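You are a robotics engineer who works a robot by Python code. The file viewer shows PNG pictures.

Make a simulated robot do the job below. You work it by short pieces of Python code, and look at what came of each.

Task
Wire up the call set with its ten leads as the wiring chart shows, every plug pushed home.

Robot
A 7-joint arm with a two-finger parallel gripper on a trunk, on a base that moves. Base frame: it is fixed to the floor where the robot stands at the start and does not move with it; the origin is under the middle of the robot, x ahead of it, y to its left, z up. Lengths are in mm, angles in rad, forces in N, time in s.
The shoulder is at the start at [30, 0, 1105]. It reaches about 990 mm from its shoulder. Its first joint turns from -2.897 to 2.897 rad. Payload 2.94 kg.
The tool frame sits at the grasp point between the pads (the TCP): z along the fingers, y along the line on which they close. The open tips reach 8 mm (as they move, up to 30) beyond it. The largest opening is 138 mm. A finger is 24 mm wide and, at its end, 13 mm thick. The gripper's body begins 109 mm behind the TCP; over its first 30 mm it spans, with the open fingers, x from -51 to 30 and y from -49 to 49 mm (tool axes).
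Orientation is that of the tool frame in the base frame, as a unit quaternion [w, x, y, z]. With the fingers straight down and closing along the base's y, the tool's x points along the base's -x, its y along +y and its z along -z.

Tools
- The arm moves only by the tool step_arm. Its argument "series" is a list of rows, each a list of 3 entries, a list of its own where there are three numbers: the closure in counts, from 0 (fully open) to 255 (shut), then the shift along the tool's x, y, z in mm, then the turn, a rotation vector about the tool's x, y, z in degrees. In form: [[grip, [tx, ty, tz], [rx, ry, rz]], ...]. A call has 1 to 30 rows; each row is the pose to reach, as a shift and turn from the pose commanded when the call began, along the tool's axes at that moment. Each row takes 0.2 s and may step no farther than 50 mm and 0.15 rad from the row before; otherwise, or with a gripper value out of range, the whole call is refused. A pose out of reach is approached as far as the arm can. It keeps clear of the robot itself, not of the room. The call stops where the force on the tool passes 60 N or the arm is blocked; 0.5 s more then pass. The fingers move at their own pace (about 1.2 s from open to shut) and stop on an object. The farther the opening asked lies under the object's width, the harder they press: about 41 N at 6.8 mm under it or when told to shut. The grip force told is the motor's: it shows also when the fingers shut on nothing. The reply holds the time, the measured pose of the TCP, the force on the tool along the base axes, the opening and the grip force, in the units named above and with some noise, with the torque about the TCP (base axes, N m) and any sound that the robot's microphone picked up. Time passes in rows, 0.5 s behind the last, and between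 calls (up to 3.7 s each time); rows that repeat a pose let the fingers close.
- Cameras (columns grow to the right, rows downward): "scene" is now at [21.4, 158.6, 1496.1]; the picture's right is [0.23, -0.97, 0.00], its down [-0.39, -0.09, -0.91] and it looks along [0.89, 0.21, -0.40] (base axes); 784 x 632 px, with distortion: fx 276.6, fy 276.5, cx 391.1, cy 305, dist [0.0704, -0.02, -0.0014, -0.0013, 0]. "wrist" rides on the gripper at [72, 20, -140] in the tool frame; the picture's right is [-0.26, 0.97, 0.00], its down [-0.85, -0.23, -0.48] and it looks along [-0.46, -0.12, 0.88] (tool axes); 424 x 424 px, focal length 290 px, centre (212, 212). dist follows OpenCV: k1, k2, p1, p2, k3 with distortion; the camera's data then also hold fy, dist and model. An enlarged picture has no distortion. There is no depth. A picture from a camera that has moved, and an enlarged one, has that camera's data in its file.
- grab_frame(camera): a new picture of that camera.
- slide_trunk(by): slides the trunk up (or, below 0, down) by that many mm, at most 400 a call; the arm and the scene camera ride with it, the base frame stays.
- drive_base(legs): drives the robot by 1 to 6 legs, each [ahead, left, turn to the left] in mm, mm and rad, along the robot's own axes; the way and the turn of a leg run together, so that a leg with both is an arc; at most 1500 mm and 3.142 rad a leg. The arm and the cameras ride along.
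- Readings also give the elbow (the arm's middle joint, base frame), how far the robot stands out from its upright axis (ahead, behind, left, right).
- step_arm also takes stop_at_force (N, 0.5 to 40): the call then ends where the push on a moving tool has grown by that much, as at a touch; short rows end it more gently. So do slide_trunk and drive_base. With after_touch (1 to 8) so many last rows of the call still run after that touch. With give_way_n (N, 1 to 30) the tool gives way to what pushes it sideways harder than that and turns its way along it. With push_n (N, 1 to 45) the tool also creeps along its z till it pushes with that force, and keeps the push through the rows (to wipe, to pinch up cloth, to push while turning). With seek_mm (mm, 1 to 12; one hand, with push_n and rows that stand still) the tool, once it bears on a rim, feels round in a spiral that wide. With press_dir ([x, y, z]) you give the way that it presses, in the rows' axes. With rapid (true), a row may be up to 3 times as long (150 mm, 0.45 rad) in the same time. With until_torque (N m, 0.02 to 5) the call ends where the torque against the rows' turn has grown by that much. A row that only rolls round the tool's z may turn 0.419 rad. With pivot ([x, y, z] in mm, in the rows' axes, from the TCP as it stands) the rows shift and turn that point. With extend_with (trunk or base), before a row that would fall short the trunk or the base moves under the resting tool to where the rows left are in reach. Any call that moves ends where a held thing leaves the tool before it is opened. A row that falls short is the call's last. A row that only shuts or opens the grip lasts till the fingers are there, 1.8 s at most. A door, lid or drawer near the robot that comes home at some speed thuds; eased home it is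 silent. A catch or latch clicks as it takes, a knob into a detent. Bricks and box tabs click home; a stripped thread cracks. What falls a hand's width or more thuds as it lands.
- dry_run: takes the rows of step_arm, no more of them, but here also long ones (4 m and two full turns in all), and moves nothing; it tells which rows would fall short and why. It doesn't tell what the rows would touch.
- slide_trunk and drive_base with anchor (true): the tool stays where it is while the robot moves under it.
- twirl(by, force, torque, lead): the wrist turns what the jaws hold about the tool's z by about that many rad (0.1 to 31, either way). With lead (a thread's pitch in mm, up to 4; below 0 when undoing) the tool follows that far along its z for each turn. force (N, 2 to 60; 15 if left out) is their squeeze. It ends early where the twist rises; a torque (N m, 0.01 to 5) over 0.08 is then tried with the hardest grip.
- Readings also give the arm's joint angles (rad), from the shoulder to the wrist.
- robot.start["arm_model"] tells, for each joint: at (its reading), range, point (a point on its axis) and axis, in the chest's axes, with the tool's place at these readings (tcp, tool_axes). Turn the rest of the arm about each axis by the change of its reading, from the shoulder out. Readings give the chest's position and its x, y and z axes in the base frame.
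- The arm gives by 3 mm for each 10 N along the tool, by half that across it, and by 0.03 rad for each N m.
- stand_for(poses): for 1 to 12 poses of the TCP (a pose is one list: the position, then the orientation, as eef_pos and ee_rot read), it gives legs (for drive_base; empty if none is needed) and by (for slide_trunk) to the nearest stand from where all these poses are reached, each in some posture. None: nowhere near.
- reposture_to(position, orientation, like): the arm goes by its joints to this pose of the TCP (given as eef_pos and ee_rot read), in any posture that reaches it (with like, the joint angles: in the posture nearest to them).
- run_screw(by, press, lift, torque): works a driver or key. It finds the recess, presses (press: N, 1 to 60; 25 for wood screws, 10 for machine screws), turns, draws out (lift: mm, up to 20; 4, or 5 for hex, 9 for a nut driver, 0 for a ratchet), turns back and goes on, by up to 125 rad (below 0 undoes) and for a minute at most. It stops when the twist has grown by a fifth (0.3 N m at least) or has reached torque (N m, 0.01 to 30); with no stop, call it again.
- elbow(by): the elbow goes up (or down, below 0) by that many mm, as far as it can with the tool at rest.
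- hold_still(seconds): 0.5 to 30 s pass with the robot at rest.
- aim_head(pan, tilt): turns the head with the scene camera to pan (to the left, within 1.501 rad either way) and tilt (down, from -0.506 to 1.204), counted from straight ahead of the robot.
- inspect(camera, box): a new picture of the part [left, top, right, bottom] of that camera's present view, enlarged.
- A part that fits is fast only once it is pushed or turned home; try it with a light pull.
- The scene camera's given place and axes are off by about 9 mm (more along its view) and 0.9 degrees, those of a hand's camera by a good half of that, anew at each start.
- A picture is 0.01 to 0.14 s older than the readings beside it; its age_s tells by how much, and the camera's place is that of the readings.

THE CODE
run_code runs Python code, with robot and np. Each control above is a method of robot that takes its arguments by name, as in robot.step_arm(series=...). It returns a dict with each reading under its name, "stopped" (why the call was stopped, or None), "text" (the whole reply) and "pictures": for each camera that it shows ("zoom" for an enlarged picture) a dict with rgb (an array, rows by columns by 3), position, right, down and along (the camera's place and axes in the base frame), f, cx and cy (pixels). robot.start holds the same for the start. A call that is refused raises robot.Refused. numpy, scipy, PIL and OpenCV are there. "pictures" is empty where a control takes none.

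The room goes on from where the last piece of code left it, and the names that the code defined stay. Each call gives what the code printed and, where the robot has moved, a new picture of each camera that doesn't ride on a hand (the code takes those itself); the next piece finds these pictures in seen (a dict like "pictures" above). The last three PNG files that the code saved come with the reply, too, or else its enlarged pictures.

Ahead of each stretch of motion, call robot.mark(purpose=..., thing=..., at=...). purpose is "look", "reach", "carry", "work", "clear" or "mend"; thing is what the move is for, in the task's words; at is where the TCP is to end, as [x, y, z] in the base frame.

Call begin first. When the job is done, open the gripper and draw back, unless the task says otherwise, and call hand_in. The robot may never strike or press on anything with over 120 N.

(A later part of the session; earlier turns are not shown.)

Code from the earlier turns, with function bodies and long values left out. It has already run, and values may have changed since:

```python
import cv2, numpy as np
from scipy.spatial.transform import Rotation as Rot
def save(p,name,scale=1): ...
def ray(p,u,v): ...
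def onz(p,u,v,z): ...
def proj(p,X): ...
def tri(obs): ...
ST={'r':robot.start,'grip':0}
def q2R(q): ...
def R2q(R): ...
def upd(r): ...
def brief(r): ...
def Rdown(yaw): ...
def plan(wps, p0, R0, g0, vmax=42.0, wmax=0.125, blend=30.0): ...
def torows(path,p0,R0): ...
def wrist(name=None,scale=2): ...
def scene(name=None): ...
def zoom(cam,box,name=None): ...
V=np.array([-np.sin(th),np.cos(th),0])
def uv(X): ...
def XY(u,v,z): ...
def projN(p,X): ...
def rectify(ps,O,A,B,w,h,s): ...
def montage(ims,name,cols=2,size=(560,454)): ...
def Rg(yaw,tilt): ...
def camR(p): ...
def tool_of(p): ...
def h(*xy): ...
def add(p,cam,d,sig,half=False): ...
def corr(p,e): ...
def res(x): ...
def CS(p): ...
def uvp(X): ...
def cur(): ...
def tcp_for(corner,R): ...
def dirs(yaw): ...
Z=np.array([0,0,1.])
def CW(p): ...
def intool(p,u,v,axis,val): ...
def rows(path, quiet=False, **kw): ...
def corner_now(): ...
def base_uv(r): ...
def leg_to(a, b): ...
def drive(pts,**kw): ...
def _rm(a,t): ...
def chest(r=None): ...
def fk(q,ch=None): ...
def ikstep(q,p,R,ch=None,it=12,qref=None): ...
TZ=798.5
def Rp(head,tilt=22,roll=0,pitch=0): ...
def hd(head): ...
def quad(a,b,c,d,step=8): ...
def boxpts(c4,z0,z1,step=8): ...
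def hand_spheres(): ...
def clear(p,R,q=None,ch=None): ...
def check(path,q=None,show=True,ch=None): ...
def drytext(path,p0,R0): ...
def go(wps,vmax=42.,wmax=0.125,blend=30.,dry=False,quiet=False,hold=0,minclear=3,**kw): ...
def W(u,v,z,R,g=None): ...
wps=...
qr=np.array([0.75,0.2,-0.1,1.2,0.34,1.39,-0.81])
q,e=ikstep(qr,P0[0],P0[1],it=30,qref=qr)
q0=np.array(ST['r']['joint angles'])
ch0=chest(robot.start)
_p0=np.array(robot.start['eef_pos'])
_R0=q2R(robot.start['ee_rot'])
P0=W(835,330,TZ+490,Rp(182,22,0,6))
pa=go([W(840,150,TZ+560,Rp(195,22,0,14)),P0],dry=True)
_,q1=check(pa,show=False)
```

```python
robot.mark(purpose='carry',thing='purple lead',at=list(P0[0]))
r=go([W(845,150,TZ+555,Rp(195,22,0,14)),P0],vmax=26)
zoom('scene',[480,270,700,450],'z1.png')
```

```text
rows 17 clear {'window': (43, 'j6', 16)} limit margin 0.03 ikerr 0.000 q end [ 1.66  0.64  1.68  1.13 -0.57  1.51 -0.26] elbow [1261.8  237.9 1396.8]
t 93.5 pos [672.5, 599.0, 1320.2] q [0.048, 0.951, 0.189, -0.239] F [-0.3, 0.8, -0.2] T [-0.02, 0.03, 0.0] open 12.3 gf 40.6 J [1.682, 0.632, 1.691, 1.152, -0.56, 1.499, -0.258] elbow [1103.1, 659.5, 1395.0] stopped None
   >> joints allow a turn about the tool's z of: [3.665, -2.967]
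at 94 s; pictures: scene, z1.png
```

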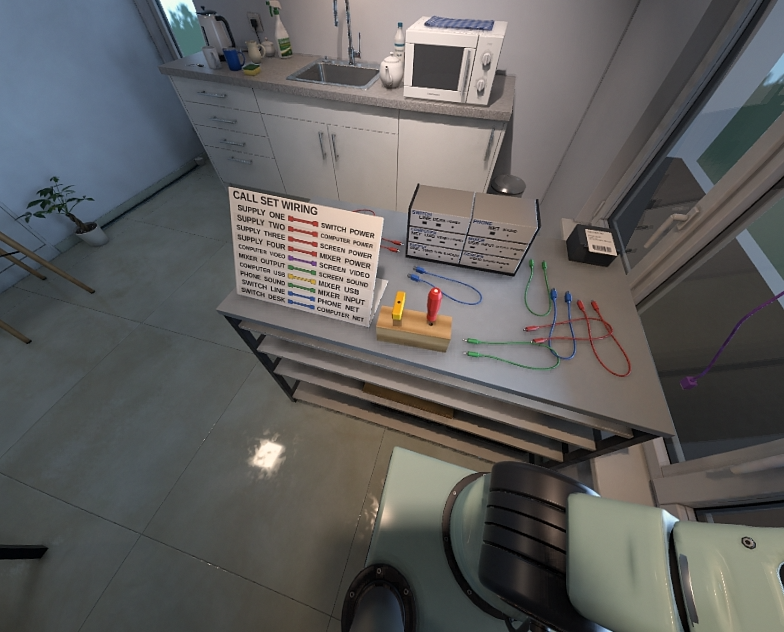

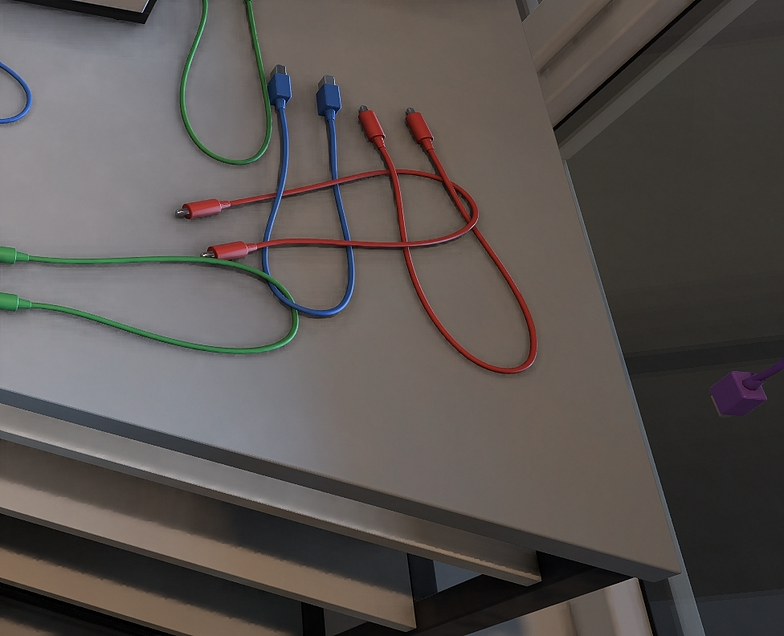

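```python
def onv(p,x,y,v):
    o,d=ray(p,x,y); return o+d*(v-o@V)/(d@V)
print(uvp(onv(CS(seen['scene']),687,385,330)),uvp(onz(CS(seen['scene']),687,385,840)))
ims=[]
for i in range(4):
    r=upd(robot.hold_still(seconds=0.7)); ims.append(zoom('scene',[560,260,784,440]))
montage(ims,'z1.png'); wrist('w.png')
```

```text
[967.2 330.  972.7] [871.2 451.6 840. ]
at 101 s; pictures: scene, z1.png, w.png
```

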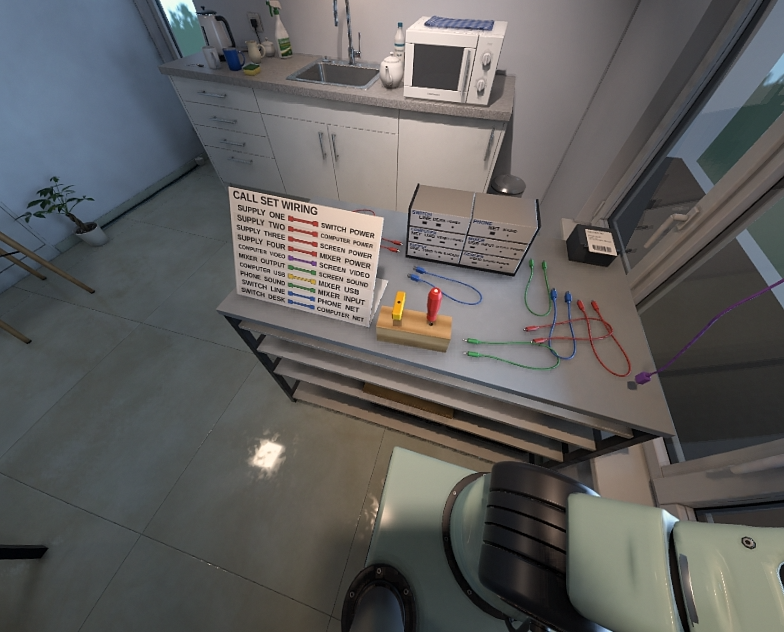

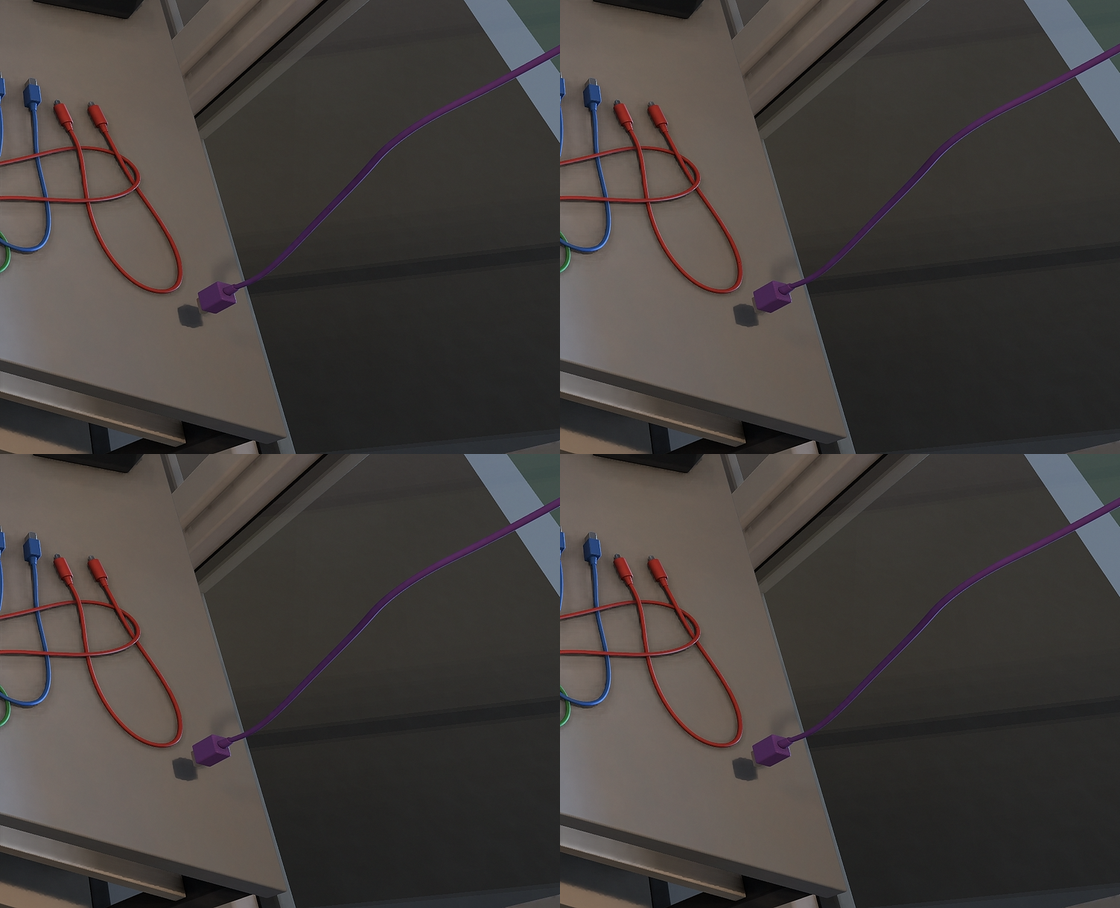

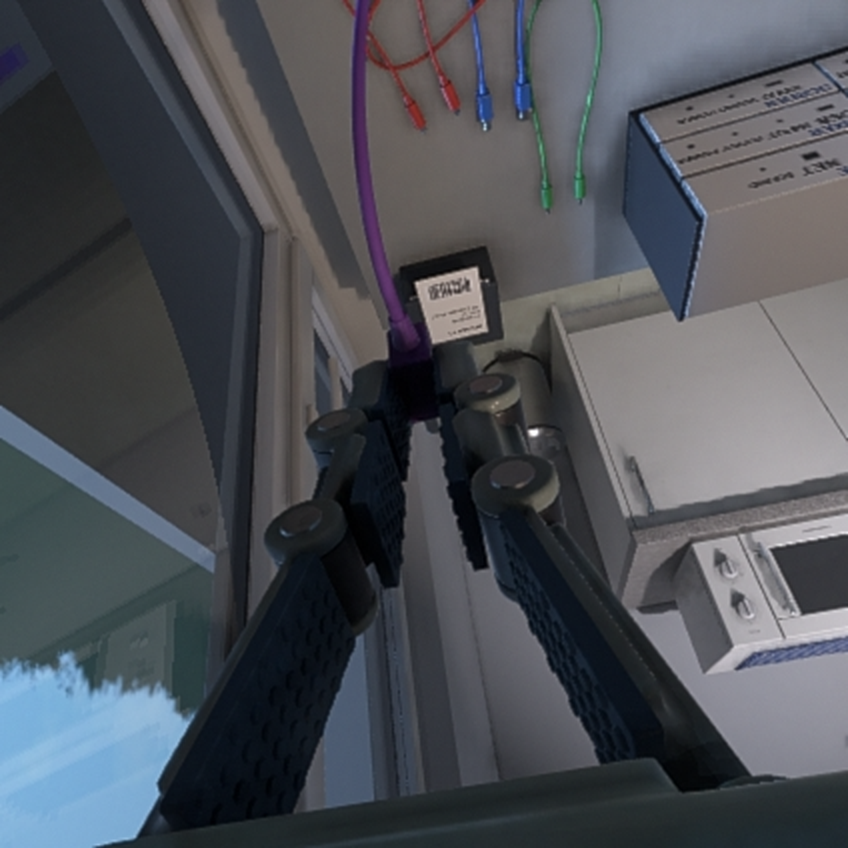

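```python
wps=[W(850,310,TZ+420,Rp(185,22,-3,6)),W(850,225,TZ+300,Rp(188,22,-12,6)),W(795,125,TZ+175,Rp(184,22,-25,4)),W(725,88,TZ+75,Rp(175,22,-41,2)),W(683,80,TZ+25,Rp(170,22,-53,0))]
robot.mark(purpose='carry',thing='purple lead',at=list(wps[-1][0]))
r=go(wps,vmax=28)
print(uvp(corner_now()))
zoom('scene',[430,230,690,440],'z1.png'); wrist('w.png')
```

```text
rows 23 clear {'stack': (53, 'palm', 22), 'block': (56, 'cam', 21), 'red': (39, 'j6', 19), 'window': (49, 'j6', 0), 'table': (17, 'finger', 22)} limit margin 0.35 ikerr 0.000 q end [ 0.08  1.17  0.6   1.43 -1.6   1.5   1.18] elbow [ 940.6   23.1 1220.5]
t 106.0 pos [622.1, 286.8, 845.1] q [-0.422, 0.867, 0.164, -0.208] F [-0.8, 0.3, -1.0] T [0.01, -0.01, 0.02] open 12.3 gf 41.1 J [0.079, 1.152, 0.597, 1.449, -1.583, 1.494, 1.189] elbow [874.6, 345.8, 1226.2] stopped None
   >> joints allow a turn about the tool's z of: [1.745, -4.189]
[687.9  79.9 824.3]
at 106 s; pictures: scene, z1.png, w.png
```

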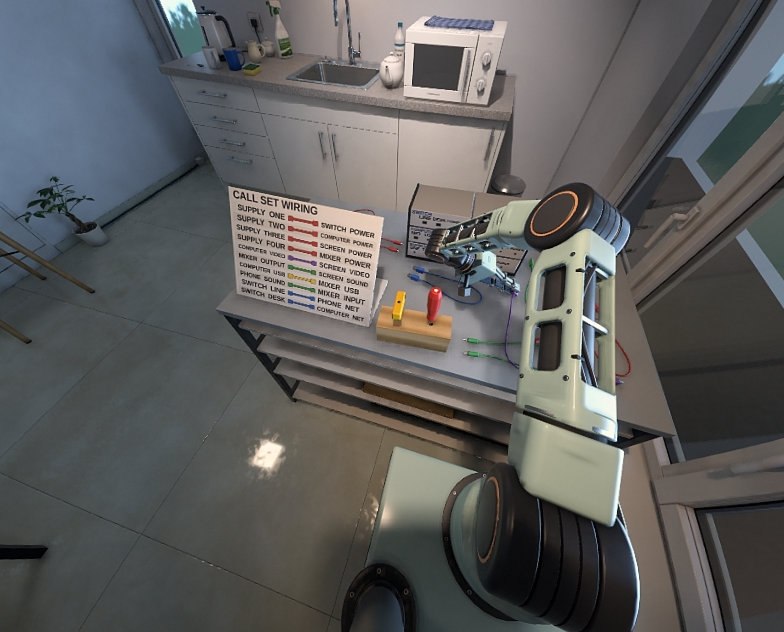

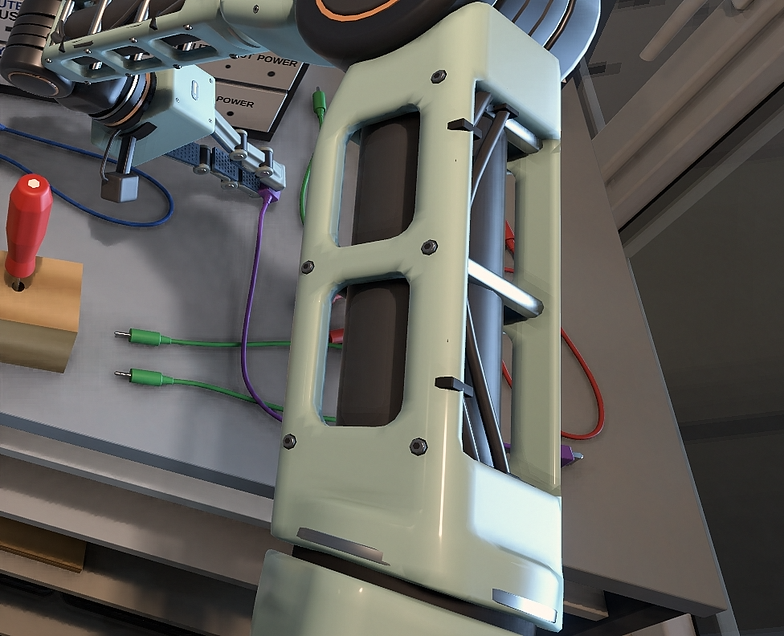

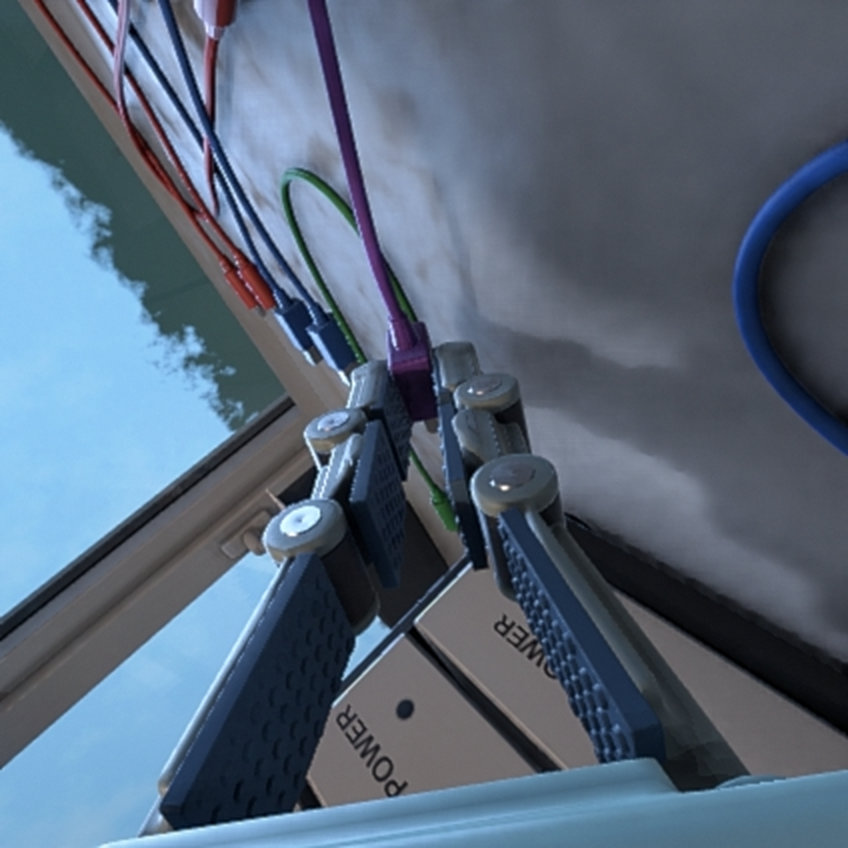

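```python
Rr=Rp(170,22,-53,0); c0=corner_now(); c0[2]=TZ+19.5; f_,l_=hd(170)
ax=-Rr.apply([0,0,1])
robot.mark(purpose='clear',thing='purple plug, laid flat',at=list(tcp_for(c0+Z*50+l_*8,Rp(172))))
path=[(tcp_for(c0,Rr),Rr,255),(tcp_for(c0,Rr),Rr,217),(tcp_for(c0,Rr),Rr,217),(tcp_for(c0+l_*6+Z*1,Rr),Rr,217),(tcp_for(c0+l_*14+Z*4,Rr),Rr,217),(tcp_for(c0+l_*24+Z*10,Rr),Rr,214)]
Ru=Rp(172)
path+=plan([(tcp_for(c0+l_*28+Z*30,Rp(171,22,-40)),Rp(171,22,-40),205),(tcp_for(c0+Z*40+l_*6,Ru),Ru,200)],path[-1][0],Rr,214)
check(path)
r=rows(path)
Wa=wrist('w.png'); Za1=zoom('wrist',[150,90,270,210]); montage([Za1],'z1.png',1,(848,848)); zoom('scene',[430,230,690,440],'z2.png')
```

```text
rows 15 clear {'stack': (53, 'palm', 5), 'block': (51, 'cam', 0), 'red': (62, 'fore', 0), 'yel': (64, 'j6', 3), 'table': (11, 'finger', 0)} limit margin 0.48 ikerr 0.000 q end [ 0.82  0.91  1.02  1.79 -1.3   0.76  1.  ] elbow [1054.8  214.5 1311.5]
t 109.7 pos [615.6, 306.4, 890.7] q [0.021, 0.976, 0.103, -0.19] F [0.3, -0.3, -0.4] T [-0.02, -0.01, 0.01] open 28.9 gf 0.1 J [0.829, 0.922, 1.037, 1.78, -1.311, 0.771, 1.0] elbow [913.1, 567.3, 1306.3] stopped None
   >> joints allow a turn about the tool's z of: [3.84, -4.014]
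at 110 s; pictures: scene, w.png, z1.png, z2.png
```

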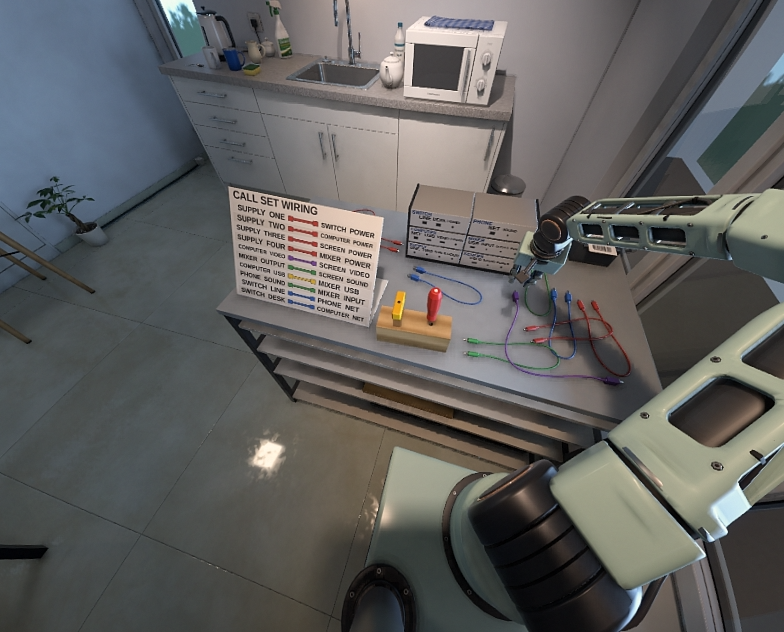

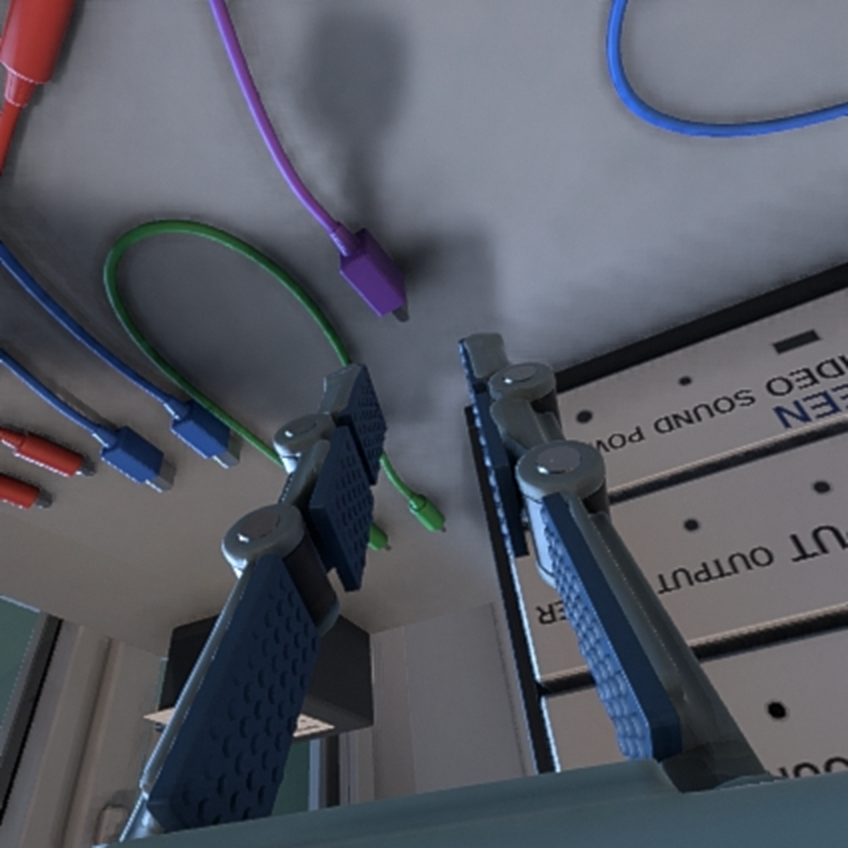

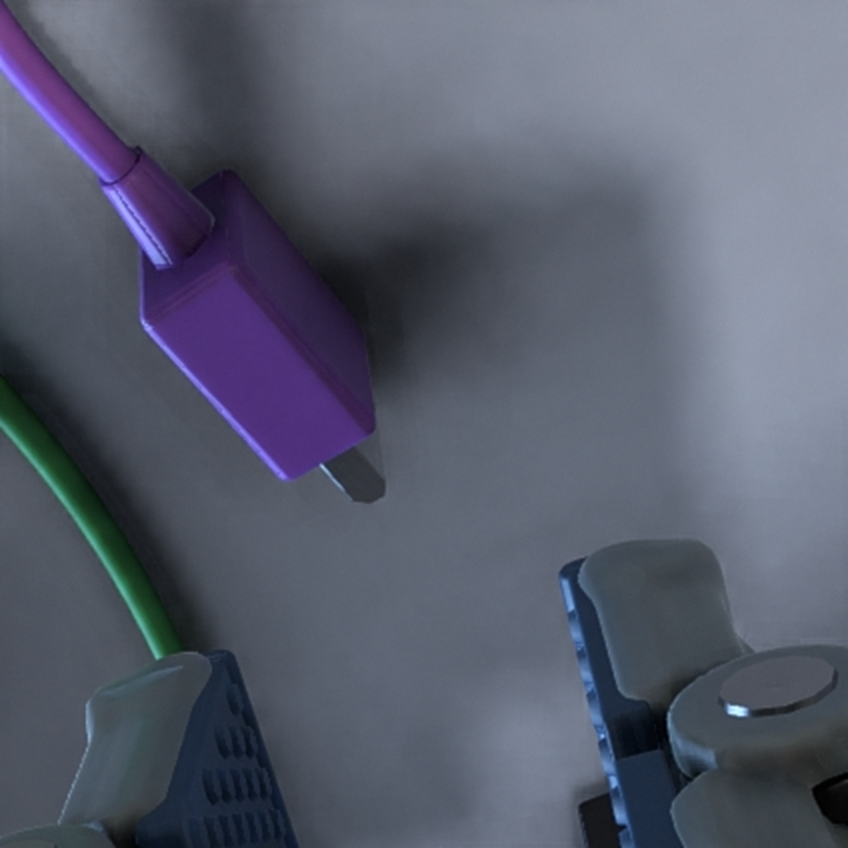

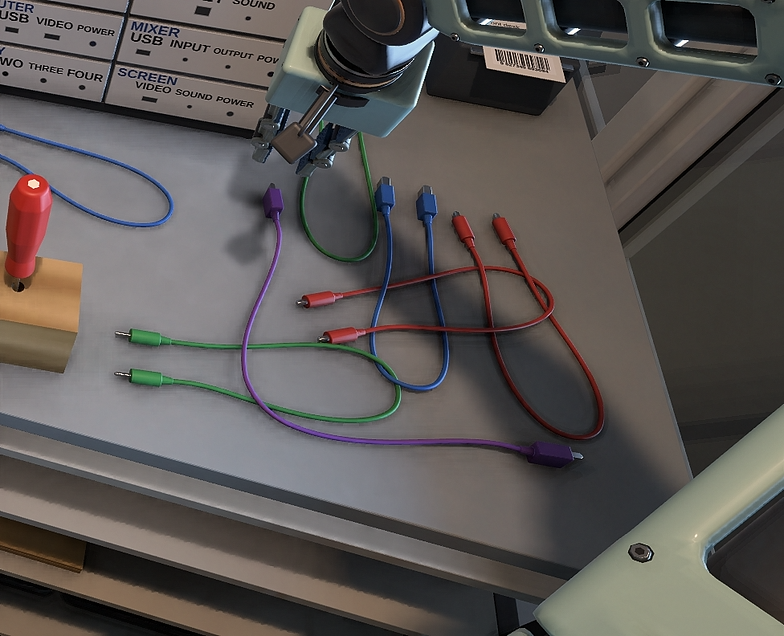

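```python
zb=zoom('scene',[400,255,500,315],'z1.png'); c=CS(zb)
zr=zoom('scene',[500,250,640,400],'z2.png')
cw=CW(Wa)
for xy in [(616,10),(613,50),(628,98),(665,125),(730,131),(840,111)]: print(uvp(onz(cw,*h(*xy),TZ+2.2)))
```

```text
[728.5 -13.5 800.7]
[718.4 -11.3 800.7]
[702.5 -14.1 800.7]
[688.6 -24.9 800.7]
[676.9 -45.9 800.7]
[667.8 -81.9 800.7]
at 110 s; pictures: z1.png, z2.png
```

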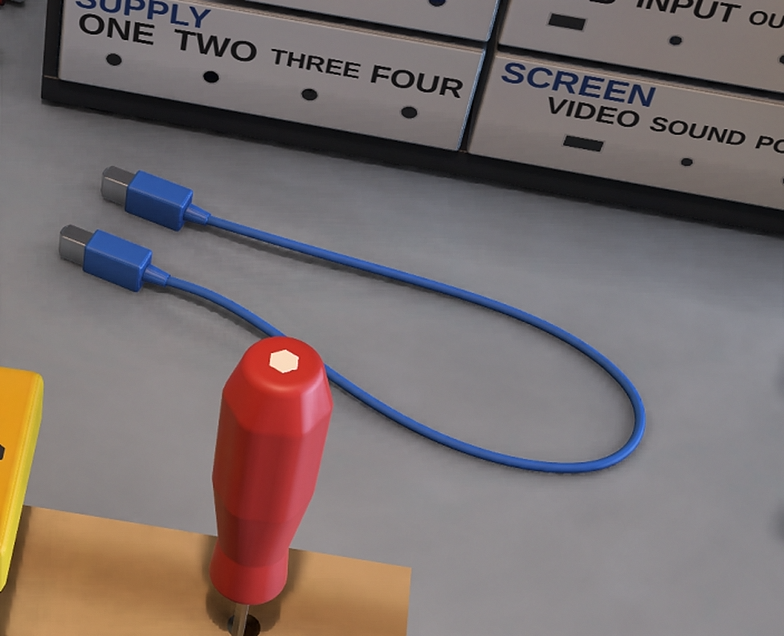

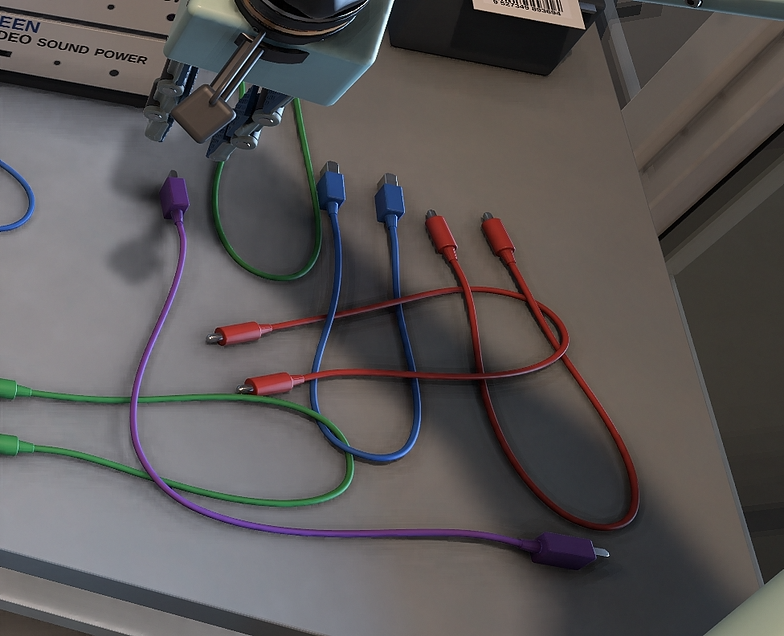

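```python
Rb=Rp(182,4)
wps=[W(722,0,TZ+45,Rp(180,10),215),W(724,-12,TZ+14,Rb,220)]
robot.mark(purpose='reach',thing='blue lead in front of the sockets',at=list(W(724,-12,TZ+1,Rb)[0]))
r=go(wps,vmax=30)
Wb=wrist('w.png'); cw=CW(Wb); print(uvp(corner_now()))
Zb=zoom('wrist',[160,120,260,220]); montage([Zb],'z1.png',1,(848,848))
```

```text
rows 6 clear {'table': (40, 'finger', 5)} limit margin 0.80 ikerr 0.000 q end [ 0.62  1.11  1.06  1.57 -1.1   1.07  0.73] elbow [ 992.2  183.5 1250.5]
t 111.6 pos [674.6, 233.9, 843.3] q [0.004, 0.981, 0.192, -0.032] F [-1.2, 0.1, 0.2] T [0.01, 0.0, 0.02] open 19.8 gf 0.0 J [0.614, 1.112, 1.068, 1.56, -1.105, 1.084, 0.733] elbow [868.0, 514.8, 1252.1] stopped None
   >> joints allow a turn about the tool's z of: [3.665, -3.84]
[723.4 -13.8 811.1]
at 112 s; pictures: scene, w.png, z1.png
```

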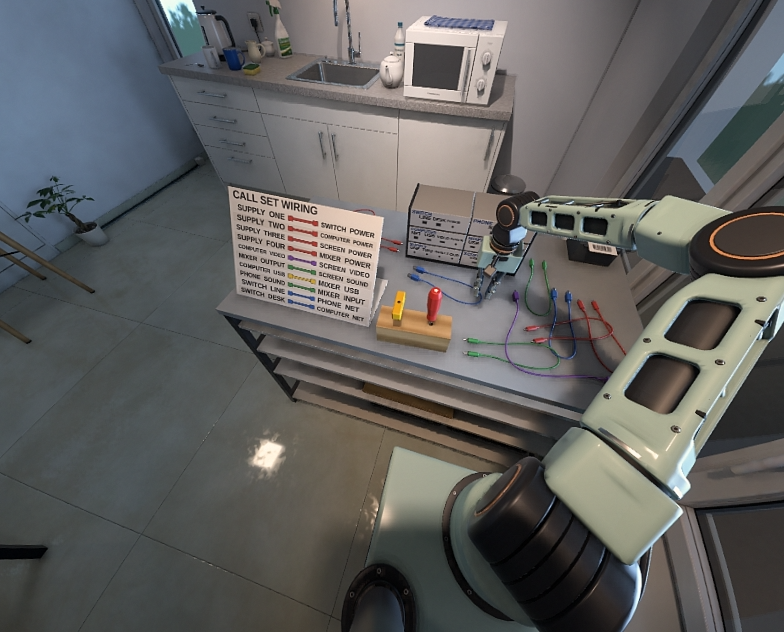

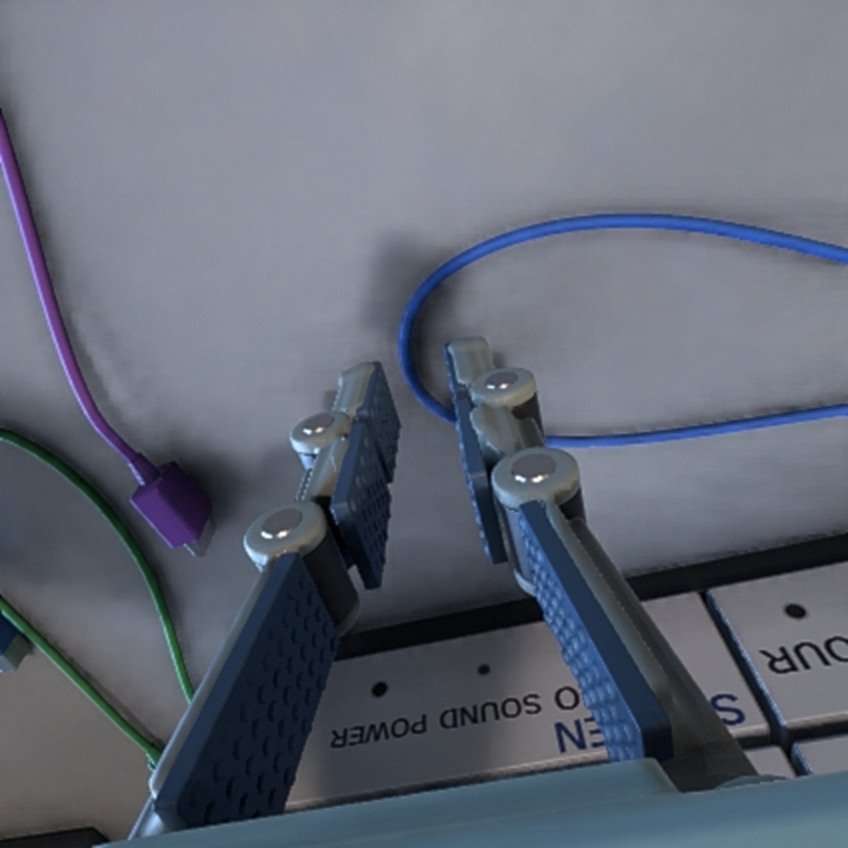

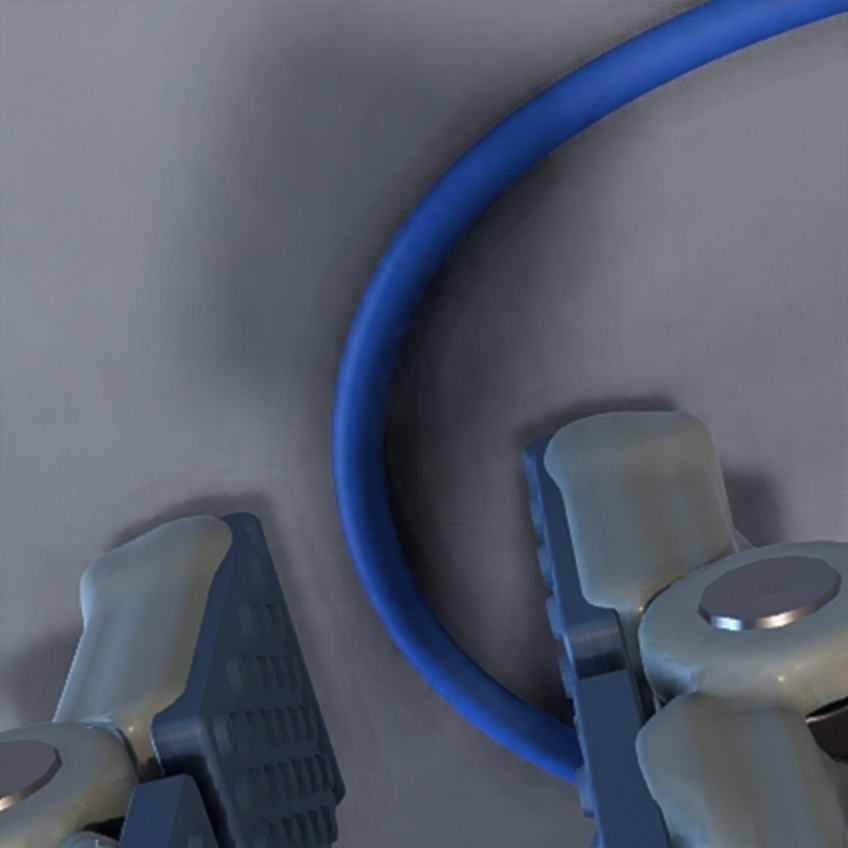

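```python
for xy in [(420,235),(375,330),(358,440),(375,560),(440,665)]: print(uvp(onz(CW(Zb),*h(*xy),TZ+2.2)))
c0=corner_now(); tgt=XY(724,-12.5,TZ-5)
path=[(tcp_for(c0+(tgt-c0)*s,Rb),Rb,220) for s in (0.25,0.45,0.55,0.63,0.71,0.79,0.86,0.93,1)]
r=rows(path,stop_at_force=3)
print(uvp(corner_now()))
```

```text
[737.4 -19.9 800.7]
[730.9 -14.9 800.7]
[722.4 -11.5 800.7]
[711.9 -10.3 800.7]
[701.3 -13.2 800.7]
t 114.1 pos [674.5, 237.0, 830.4] q [0.005, 0.981, 0.192, -0.034] F [-1.5, 0.3, 0.9] T [-0.01, 0.0, 0.01] open 19.8 gf 0.2 J [0.618, 1.121, 1.047, 1.58, -1.122, 1.047, 0.744] elbow [863.7, 514.5, 1243.1] stopped stopped in row 9: the force on the tool changed by as much as was asked; the commanded pose now lies on the row's line, as far along as the tool got
   >> joints allow a turn about the tool's z of: [3.665, -3.84] | stopped in row 9: the force on the tool changed by as much as was asked; the commanded pose now lies on the row's line, as far along as the tool got
[725.1 -11.7 797.5]
at 114 s; pictures: scene
```

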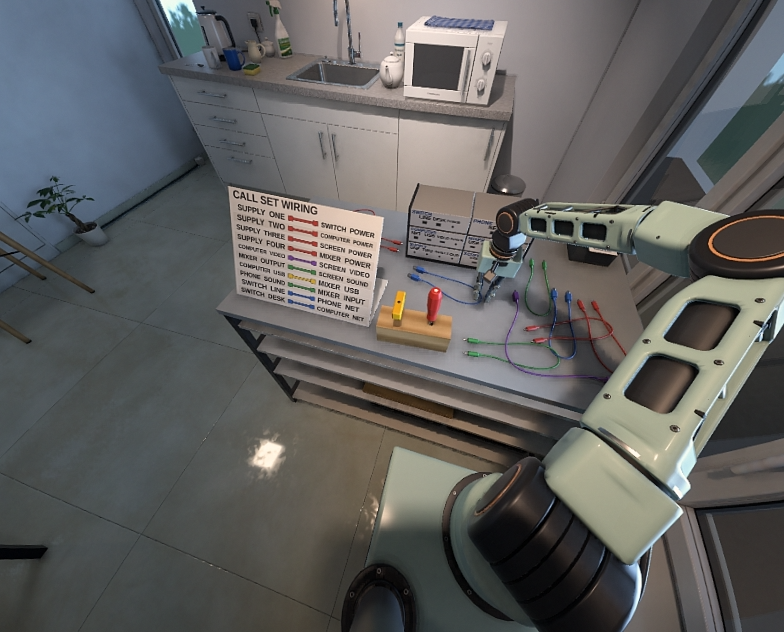

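```python
TZT=797.3
p0,R0=cur()
r=rows([(p0+Z*0.6,R0,235),(p0+Z*0.6,R0,255),(p0+Z*0.6,R0,255)])
Rl=Rp(92,0,18)
wps=[W(722,-20,TZ+50,Rb,255),W(720,-60,TZ+230,Rp(170,4),255),W(700,40,TZ+300,Rp(135,2,8),255),W(610,190,TZ+290,Rl,255)]
robot.mark(purpose='carry',thing='blue lead, out of the way of the sockets',at=list(wps[-1][0]))
r=go(wps,vmax=32,wmax=0.12)
zoom('scene',[480,180,700,400],'z1.png'); wrist('w.png')
```

```text
t 115.4 pos [676.6, 236.0, 831.4] q [0.005, 0.981, 0.192, -0.034] F [0.1, 0.1, 0.9] T [-0.02, 0.01, -0.02] open 0.0 gf 32.6 J [0.616, 1.119, 1.047, 1.58, -1.121, 1.049, 0.744] elbow [865.9, 515.8, 1246.0] stopped None
   >> mean force: [0.02, 0.12, 0.4] | joints allow a turn about the tool's z of: [3.665, -3.84]
rows 21 clear {'stack': (69, 'palm', 1), 'table': (41, 'finger', 0)} limit margin 0.54 ikerr 0.000 q end [ 0.77  0.86  1.03  0.94 -0.71  1.33  1.57] elbow [1050.8  193.3 1325.7]
t 116.3 pos [675.0, 234.1, 846.3] q [0.006, 0.981, 0.193, -0.035] F [0.3, 0.5, 0.9] T [0.01, 0.0, -0.02] open 0.0 gf 32.6 J [0.62, 1.101, 1.066, 1.576, -1.103, 1.07, 0.738] elbow [866.7, 514.7, 1254.6] stopped stopped in row 3: the held thing left the tool; the commanded pose is now the measured one
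   >> joints allow a turn about the tool's z of: [3.665, -3.84] | stopped in row 3: the held thing left the tool; the commanded pose is now the measured one
at 116 s; pictures: scene, z1.png, w.png
```

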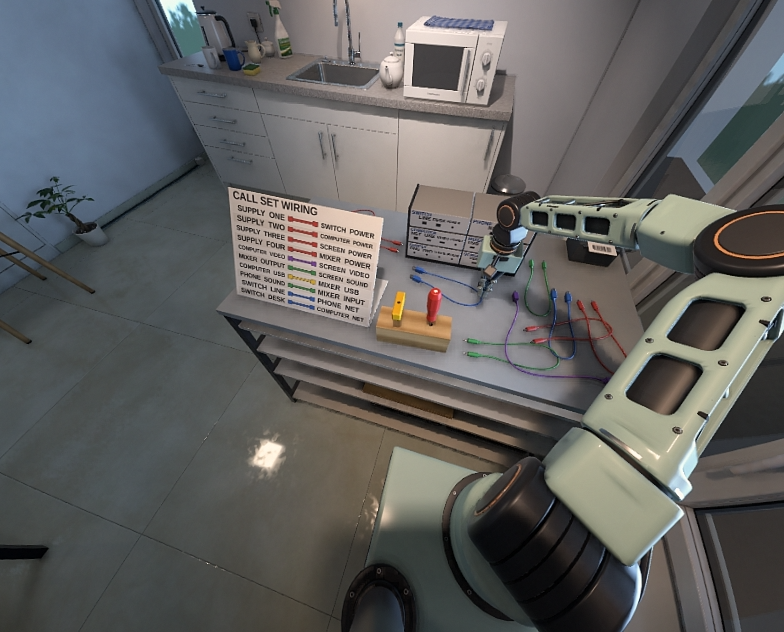

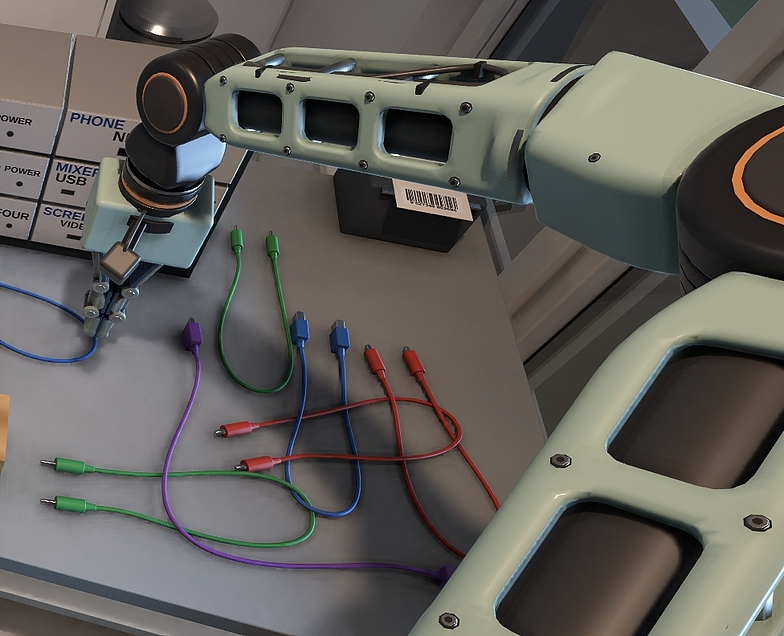

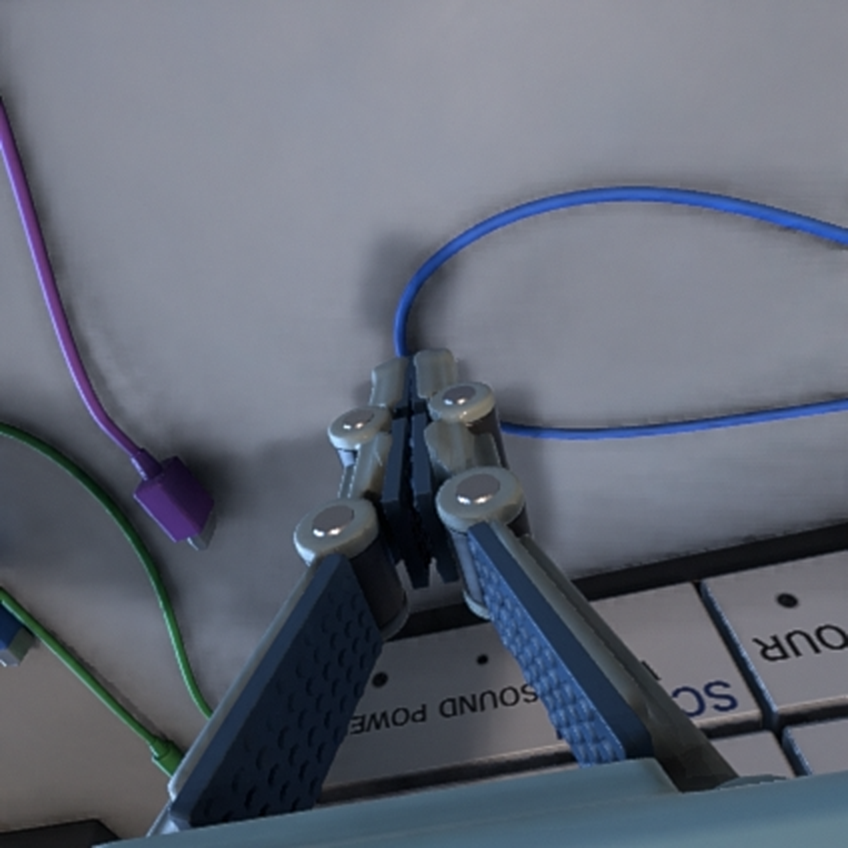

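```python
Rb=Rp(182,0.5)
robot.mark(purpose='mend',thing='blue lead in front of the sockets',at=list(W(725,-12,TZT,Rb)[0]))
path=[W(725,-12,TZT+13,Rp(182,3),228),W(725,-12,TZT+9,Rp(182,1.5),226),W(725,-12,TZT+5,Rb,226),W(725,-12,TZT+2,Rb,226),W(725,-12,TZT+0.5,Rb,226)]
r=rows(path); print(uvp(corner_now()))
r=upd(robot.step_arm(series=[[226,[0,0,0],[0,0,0]]]*3+[[240,[0,0,0],[0,0,0]],[255,[0,0,0],[0,0,0]],[255,[0,0,0],[0,0,0]]],push_n=5)); ST['grip']=255; brief(r); print(uvp(corner_now()))
Zb=zoom('wrist',[160,120,260,220]); montage([Zb],'z1.png',1,(848,848))
```

```text
t 117.7 pos [673.7, 236.4, 831.0] q [-0.002, 0.981, 0.192, -0.004] F [0.8, -0.3, 0.4] T [-0.01, -0.02, 0.03] open 16.2 gf 0.0 J [0.583, 1.154, 1.042, 1.491, -1.07, 1.127, 0.682] elbow [855.7, 506.1, 1237.3] stopped None
   >> joints allow a turn about the tool's z of: [3.665, -3.665]
[725.4 -11.1 799. ]
t 119.7 pos [674.0, 236.3, 827.2] q [0.0, 0.981, 0.193, -0.005] F [1.1, 0.0, 5.1] T [0.0, 0.04, -0.02] open 2.6 gf 40.9 J [0.581, 1.157, 1.04, 1.491, -1.07, 1.122, 0.681] elbow [857.6, 505.6, 1235.5] stopped None
   >> mean force: [0.52, -0.15, 4.14] | joints allow a turn about the tool's z of: [3.665, -3.665]
[724.5 -12.4 796.8]
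at 120 s; pictures: scene, z1.png
```

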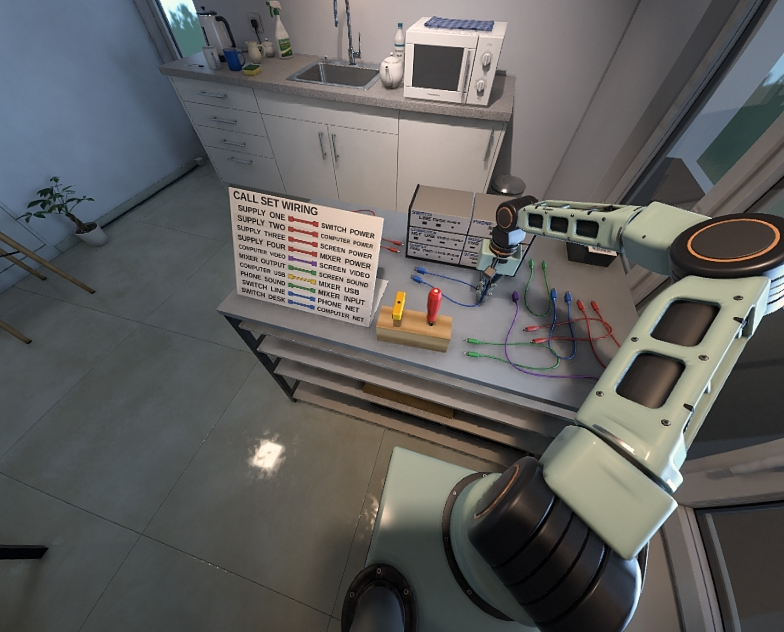

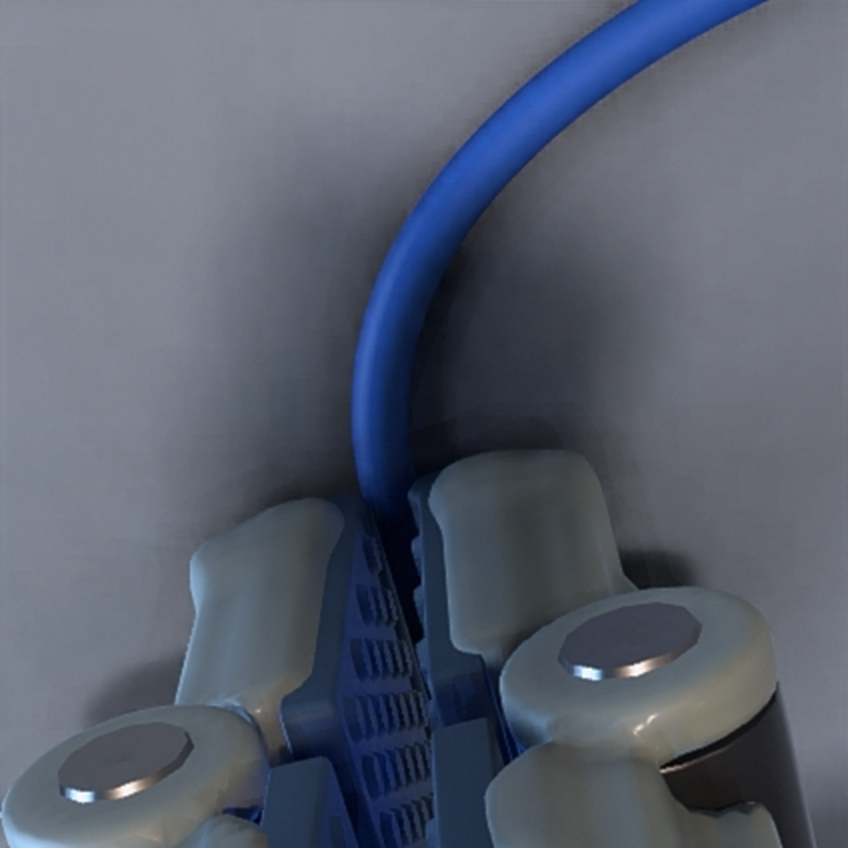

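```python
TZT=797.0
wps=[W(722,-20,TZ+50,Rb,255),W(720,-60,TZ+230,Rp(170,2),255),W(700,40,TZ+300,Rp(135,1,8),255),W(610,190,TZ+290,Rl,255)]
robot.mark(purpose='carry',thing='blue lead, out of the way of the sockets',at=list(wps[-1][0]))
r=go(wps,vmax=30,wmax=0.11)
zoom('scene',[480,180,700,400],'z1.png'); wrist('w.png')
```

```text
rows 22 clear {'stack': (60, 'palm', 1), 'table': (38, 'finger', 0)} limit margin 0.52 ikerr 0.000 q end [ 0.76  0.86  1.01  0.93 -0.7   1.32  1.56] elbow [1050.8  192.3 1326.1]
t 124.6 pos [511.1, 405.3, 1113.9] q [0.13, 0.822, -0.548, -0.088] F [0.0, -0.1, -0.2] T [0.03, 0.01, 0.01] open 2.2 gf 41.0 J [0.763, 0.843, 0.986, 0.953, -0.67, 1.306, 1.553] elbow [923.5, 545.4, 1330.2] stopped None
   >> joints allow a turn about the tool's z of: [1.571, -4.712]
at 125 s; pictures: scene, z1.png, w.png
```

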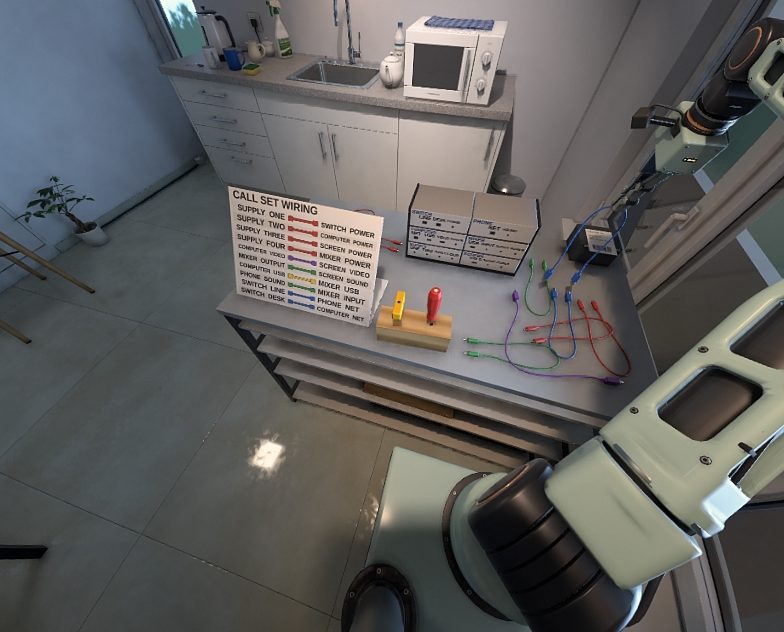

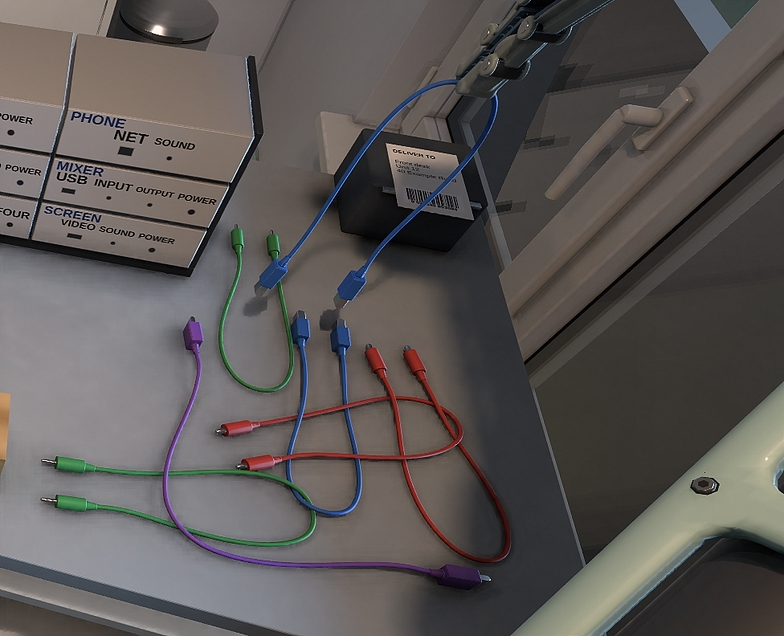

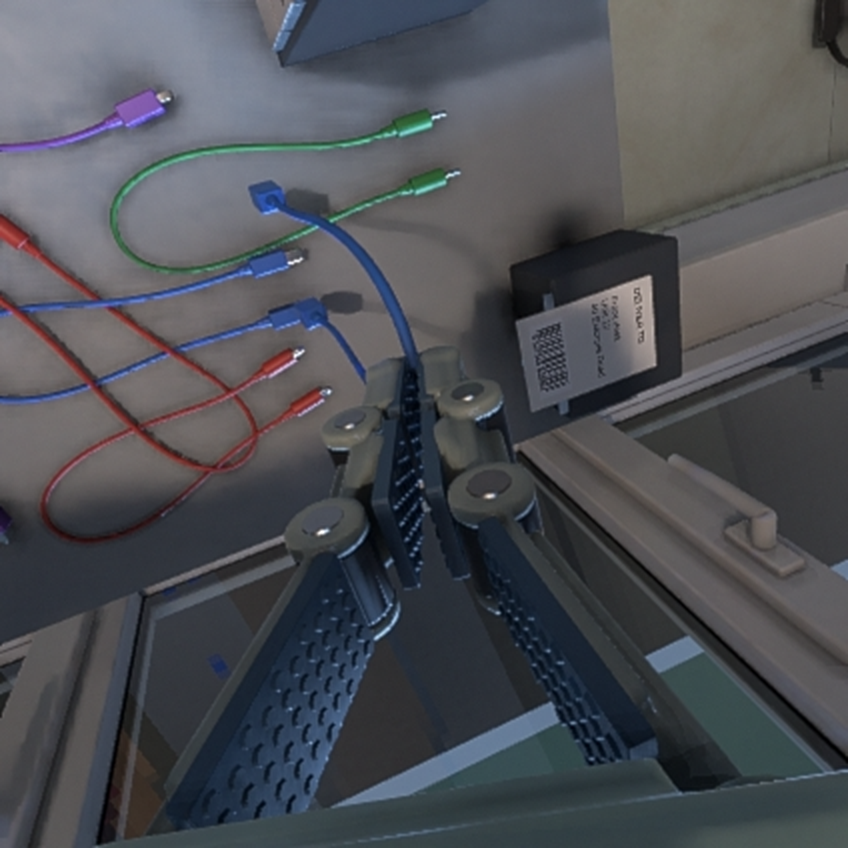

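```python
wps=[W(545,203,TZ+300,Rp(92,0,33),255),W(560,203,TZ+262,Rp(92,0,32),255),W(635,203,TZ+222,Rp(92,0,24),255),W(725,203,TZ+125,Rp(92,0,12),255),W(775,203,TZ+14,Rp(92,0,3),255)]
robot.mark(purpose='carry',thing='blue lead, out of the way of the sockets',at=list(wps[-1][0]))
r=go(wps,vmax=32,blend=20)
zoom('scene',[480,220,680,400],'z1.png'); wrist('w.png')
```

```text
rows 15 clear {'table': (38, 'finger', 14)} limit margin 0.77 ikerr 0.000 q end [ 0.96  0.91  0.8   1.67 -0.8   0.87  1.73] elbow [1082.2  247.4 1307.7]
t 129.2 pos [653.1, 468.3, 845.2] q [0.024, 0.829, -0.559, -0.012] F [0.2, -0.1, 0.3] T [-0.01, 0.05, -0.01] open 2.0 gf 40.6 J [0.967, 0.913, 0.824, 1.665, -0.81, 0.881, 1.744] elbow [931.3, 611.6, 1307.5] stopped None
   >> joints allow a turn about the tool's z of: [2.618, -4.887]
at 129 s; pictures: scene, z1.png, w.png
```

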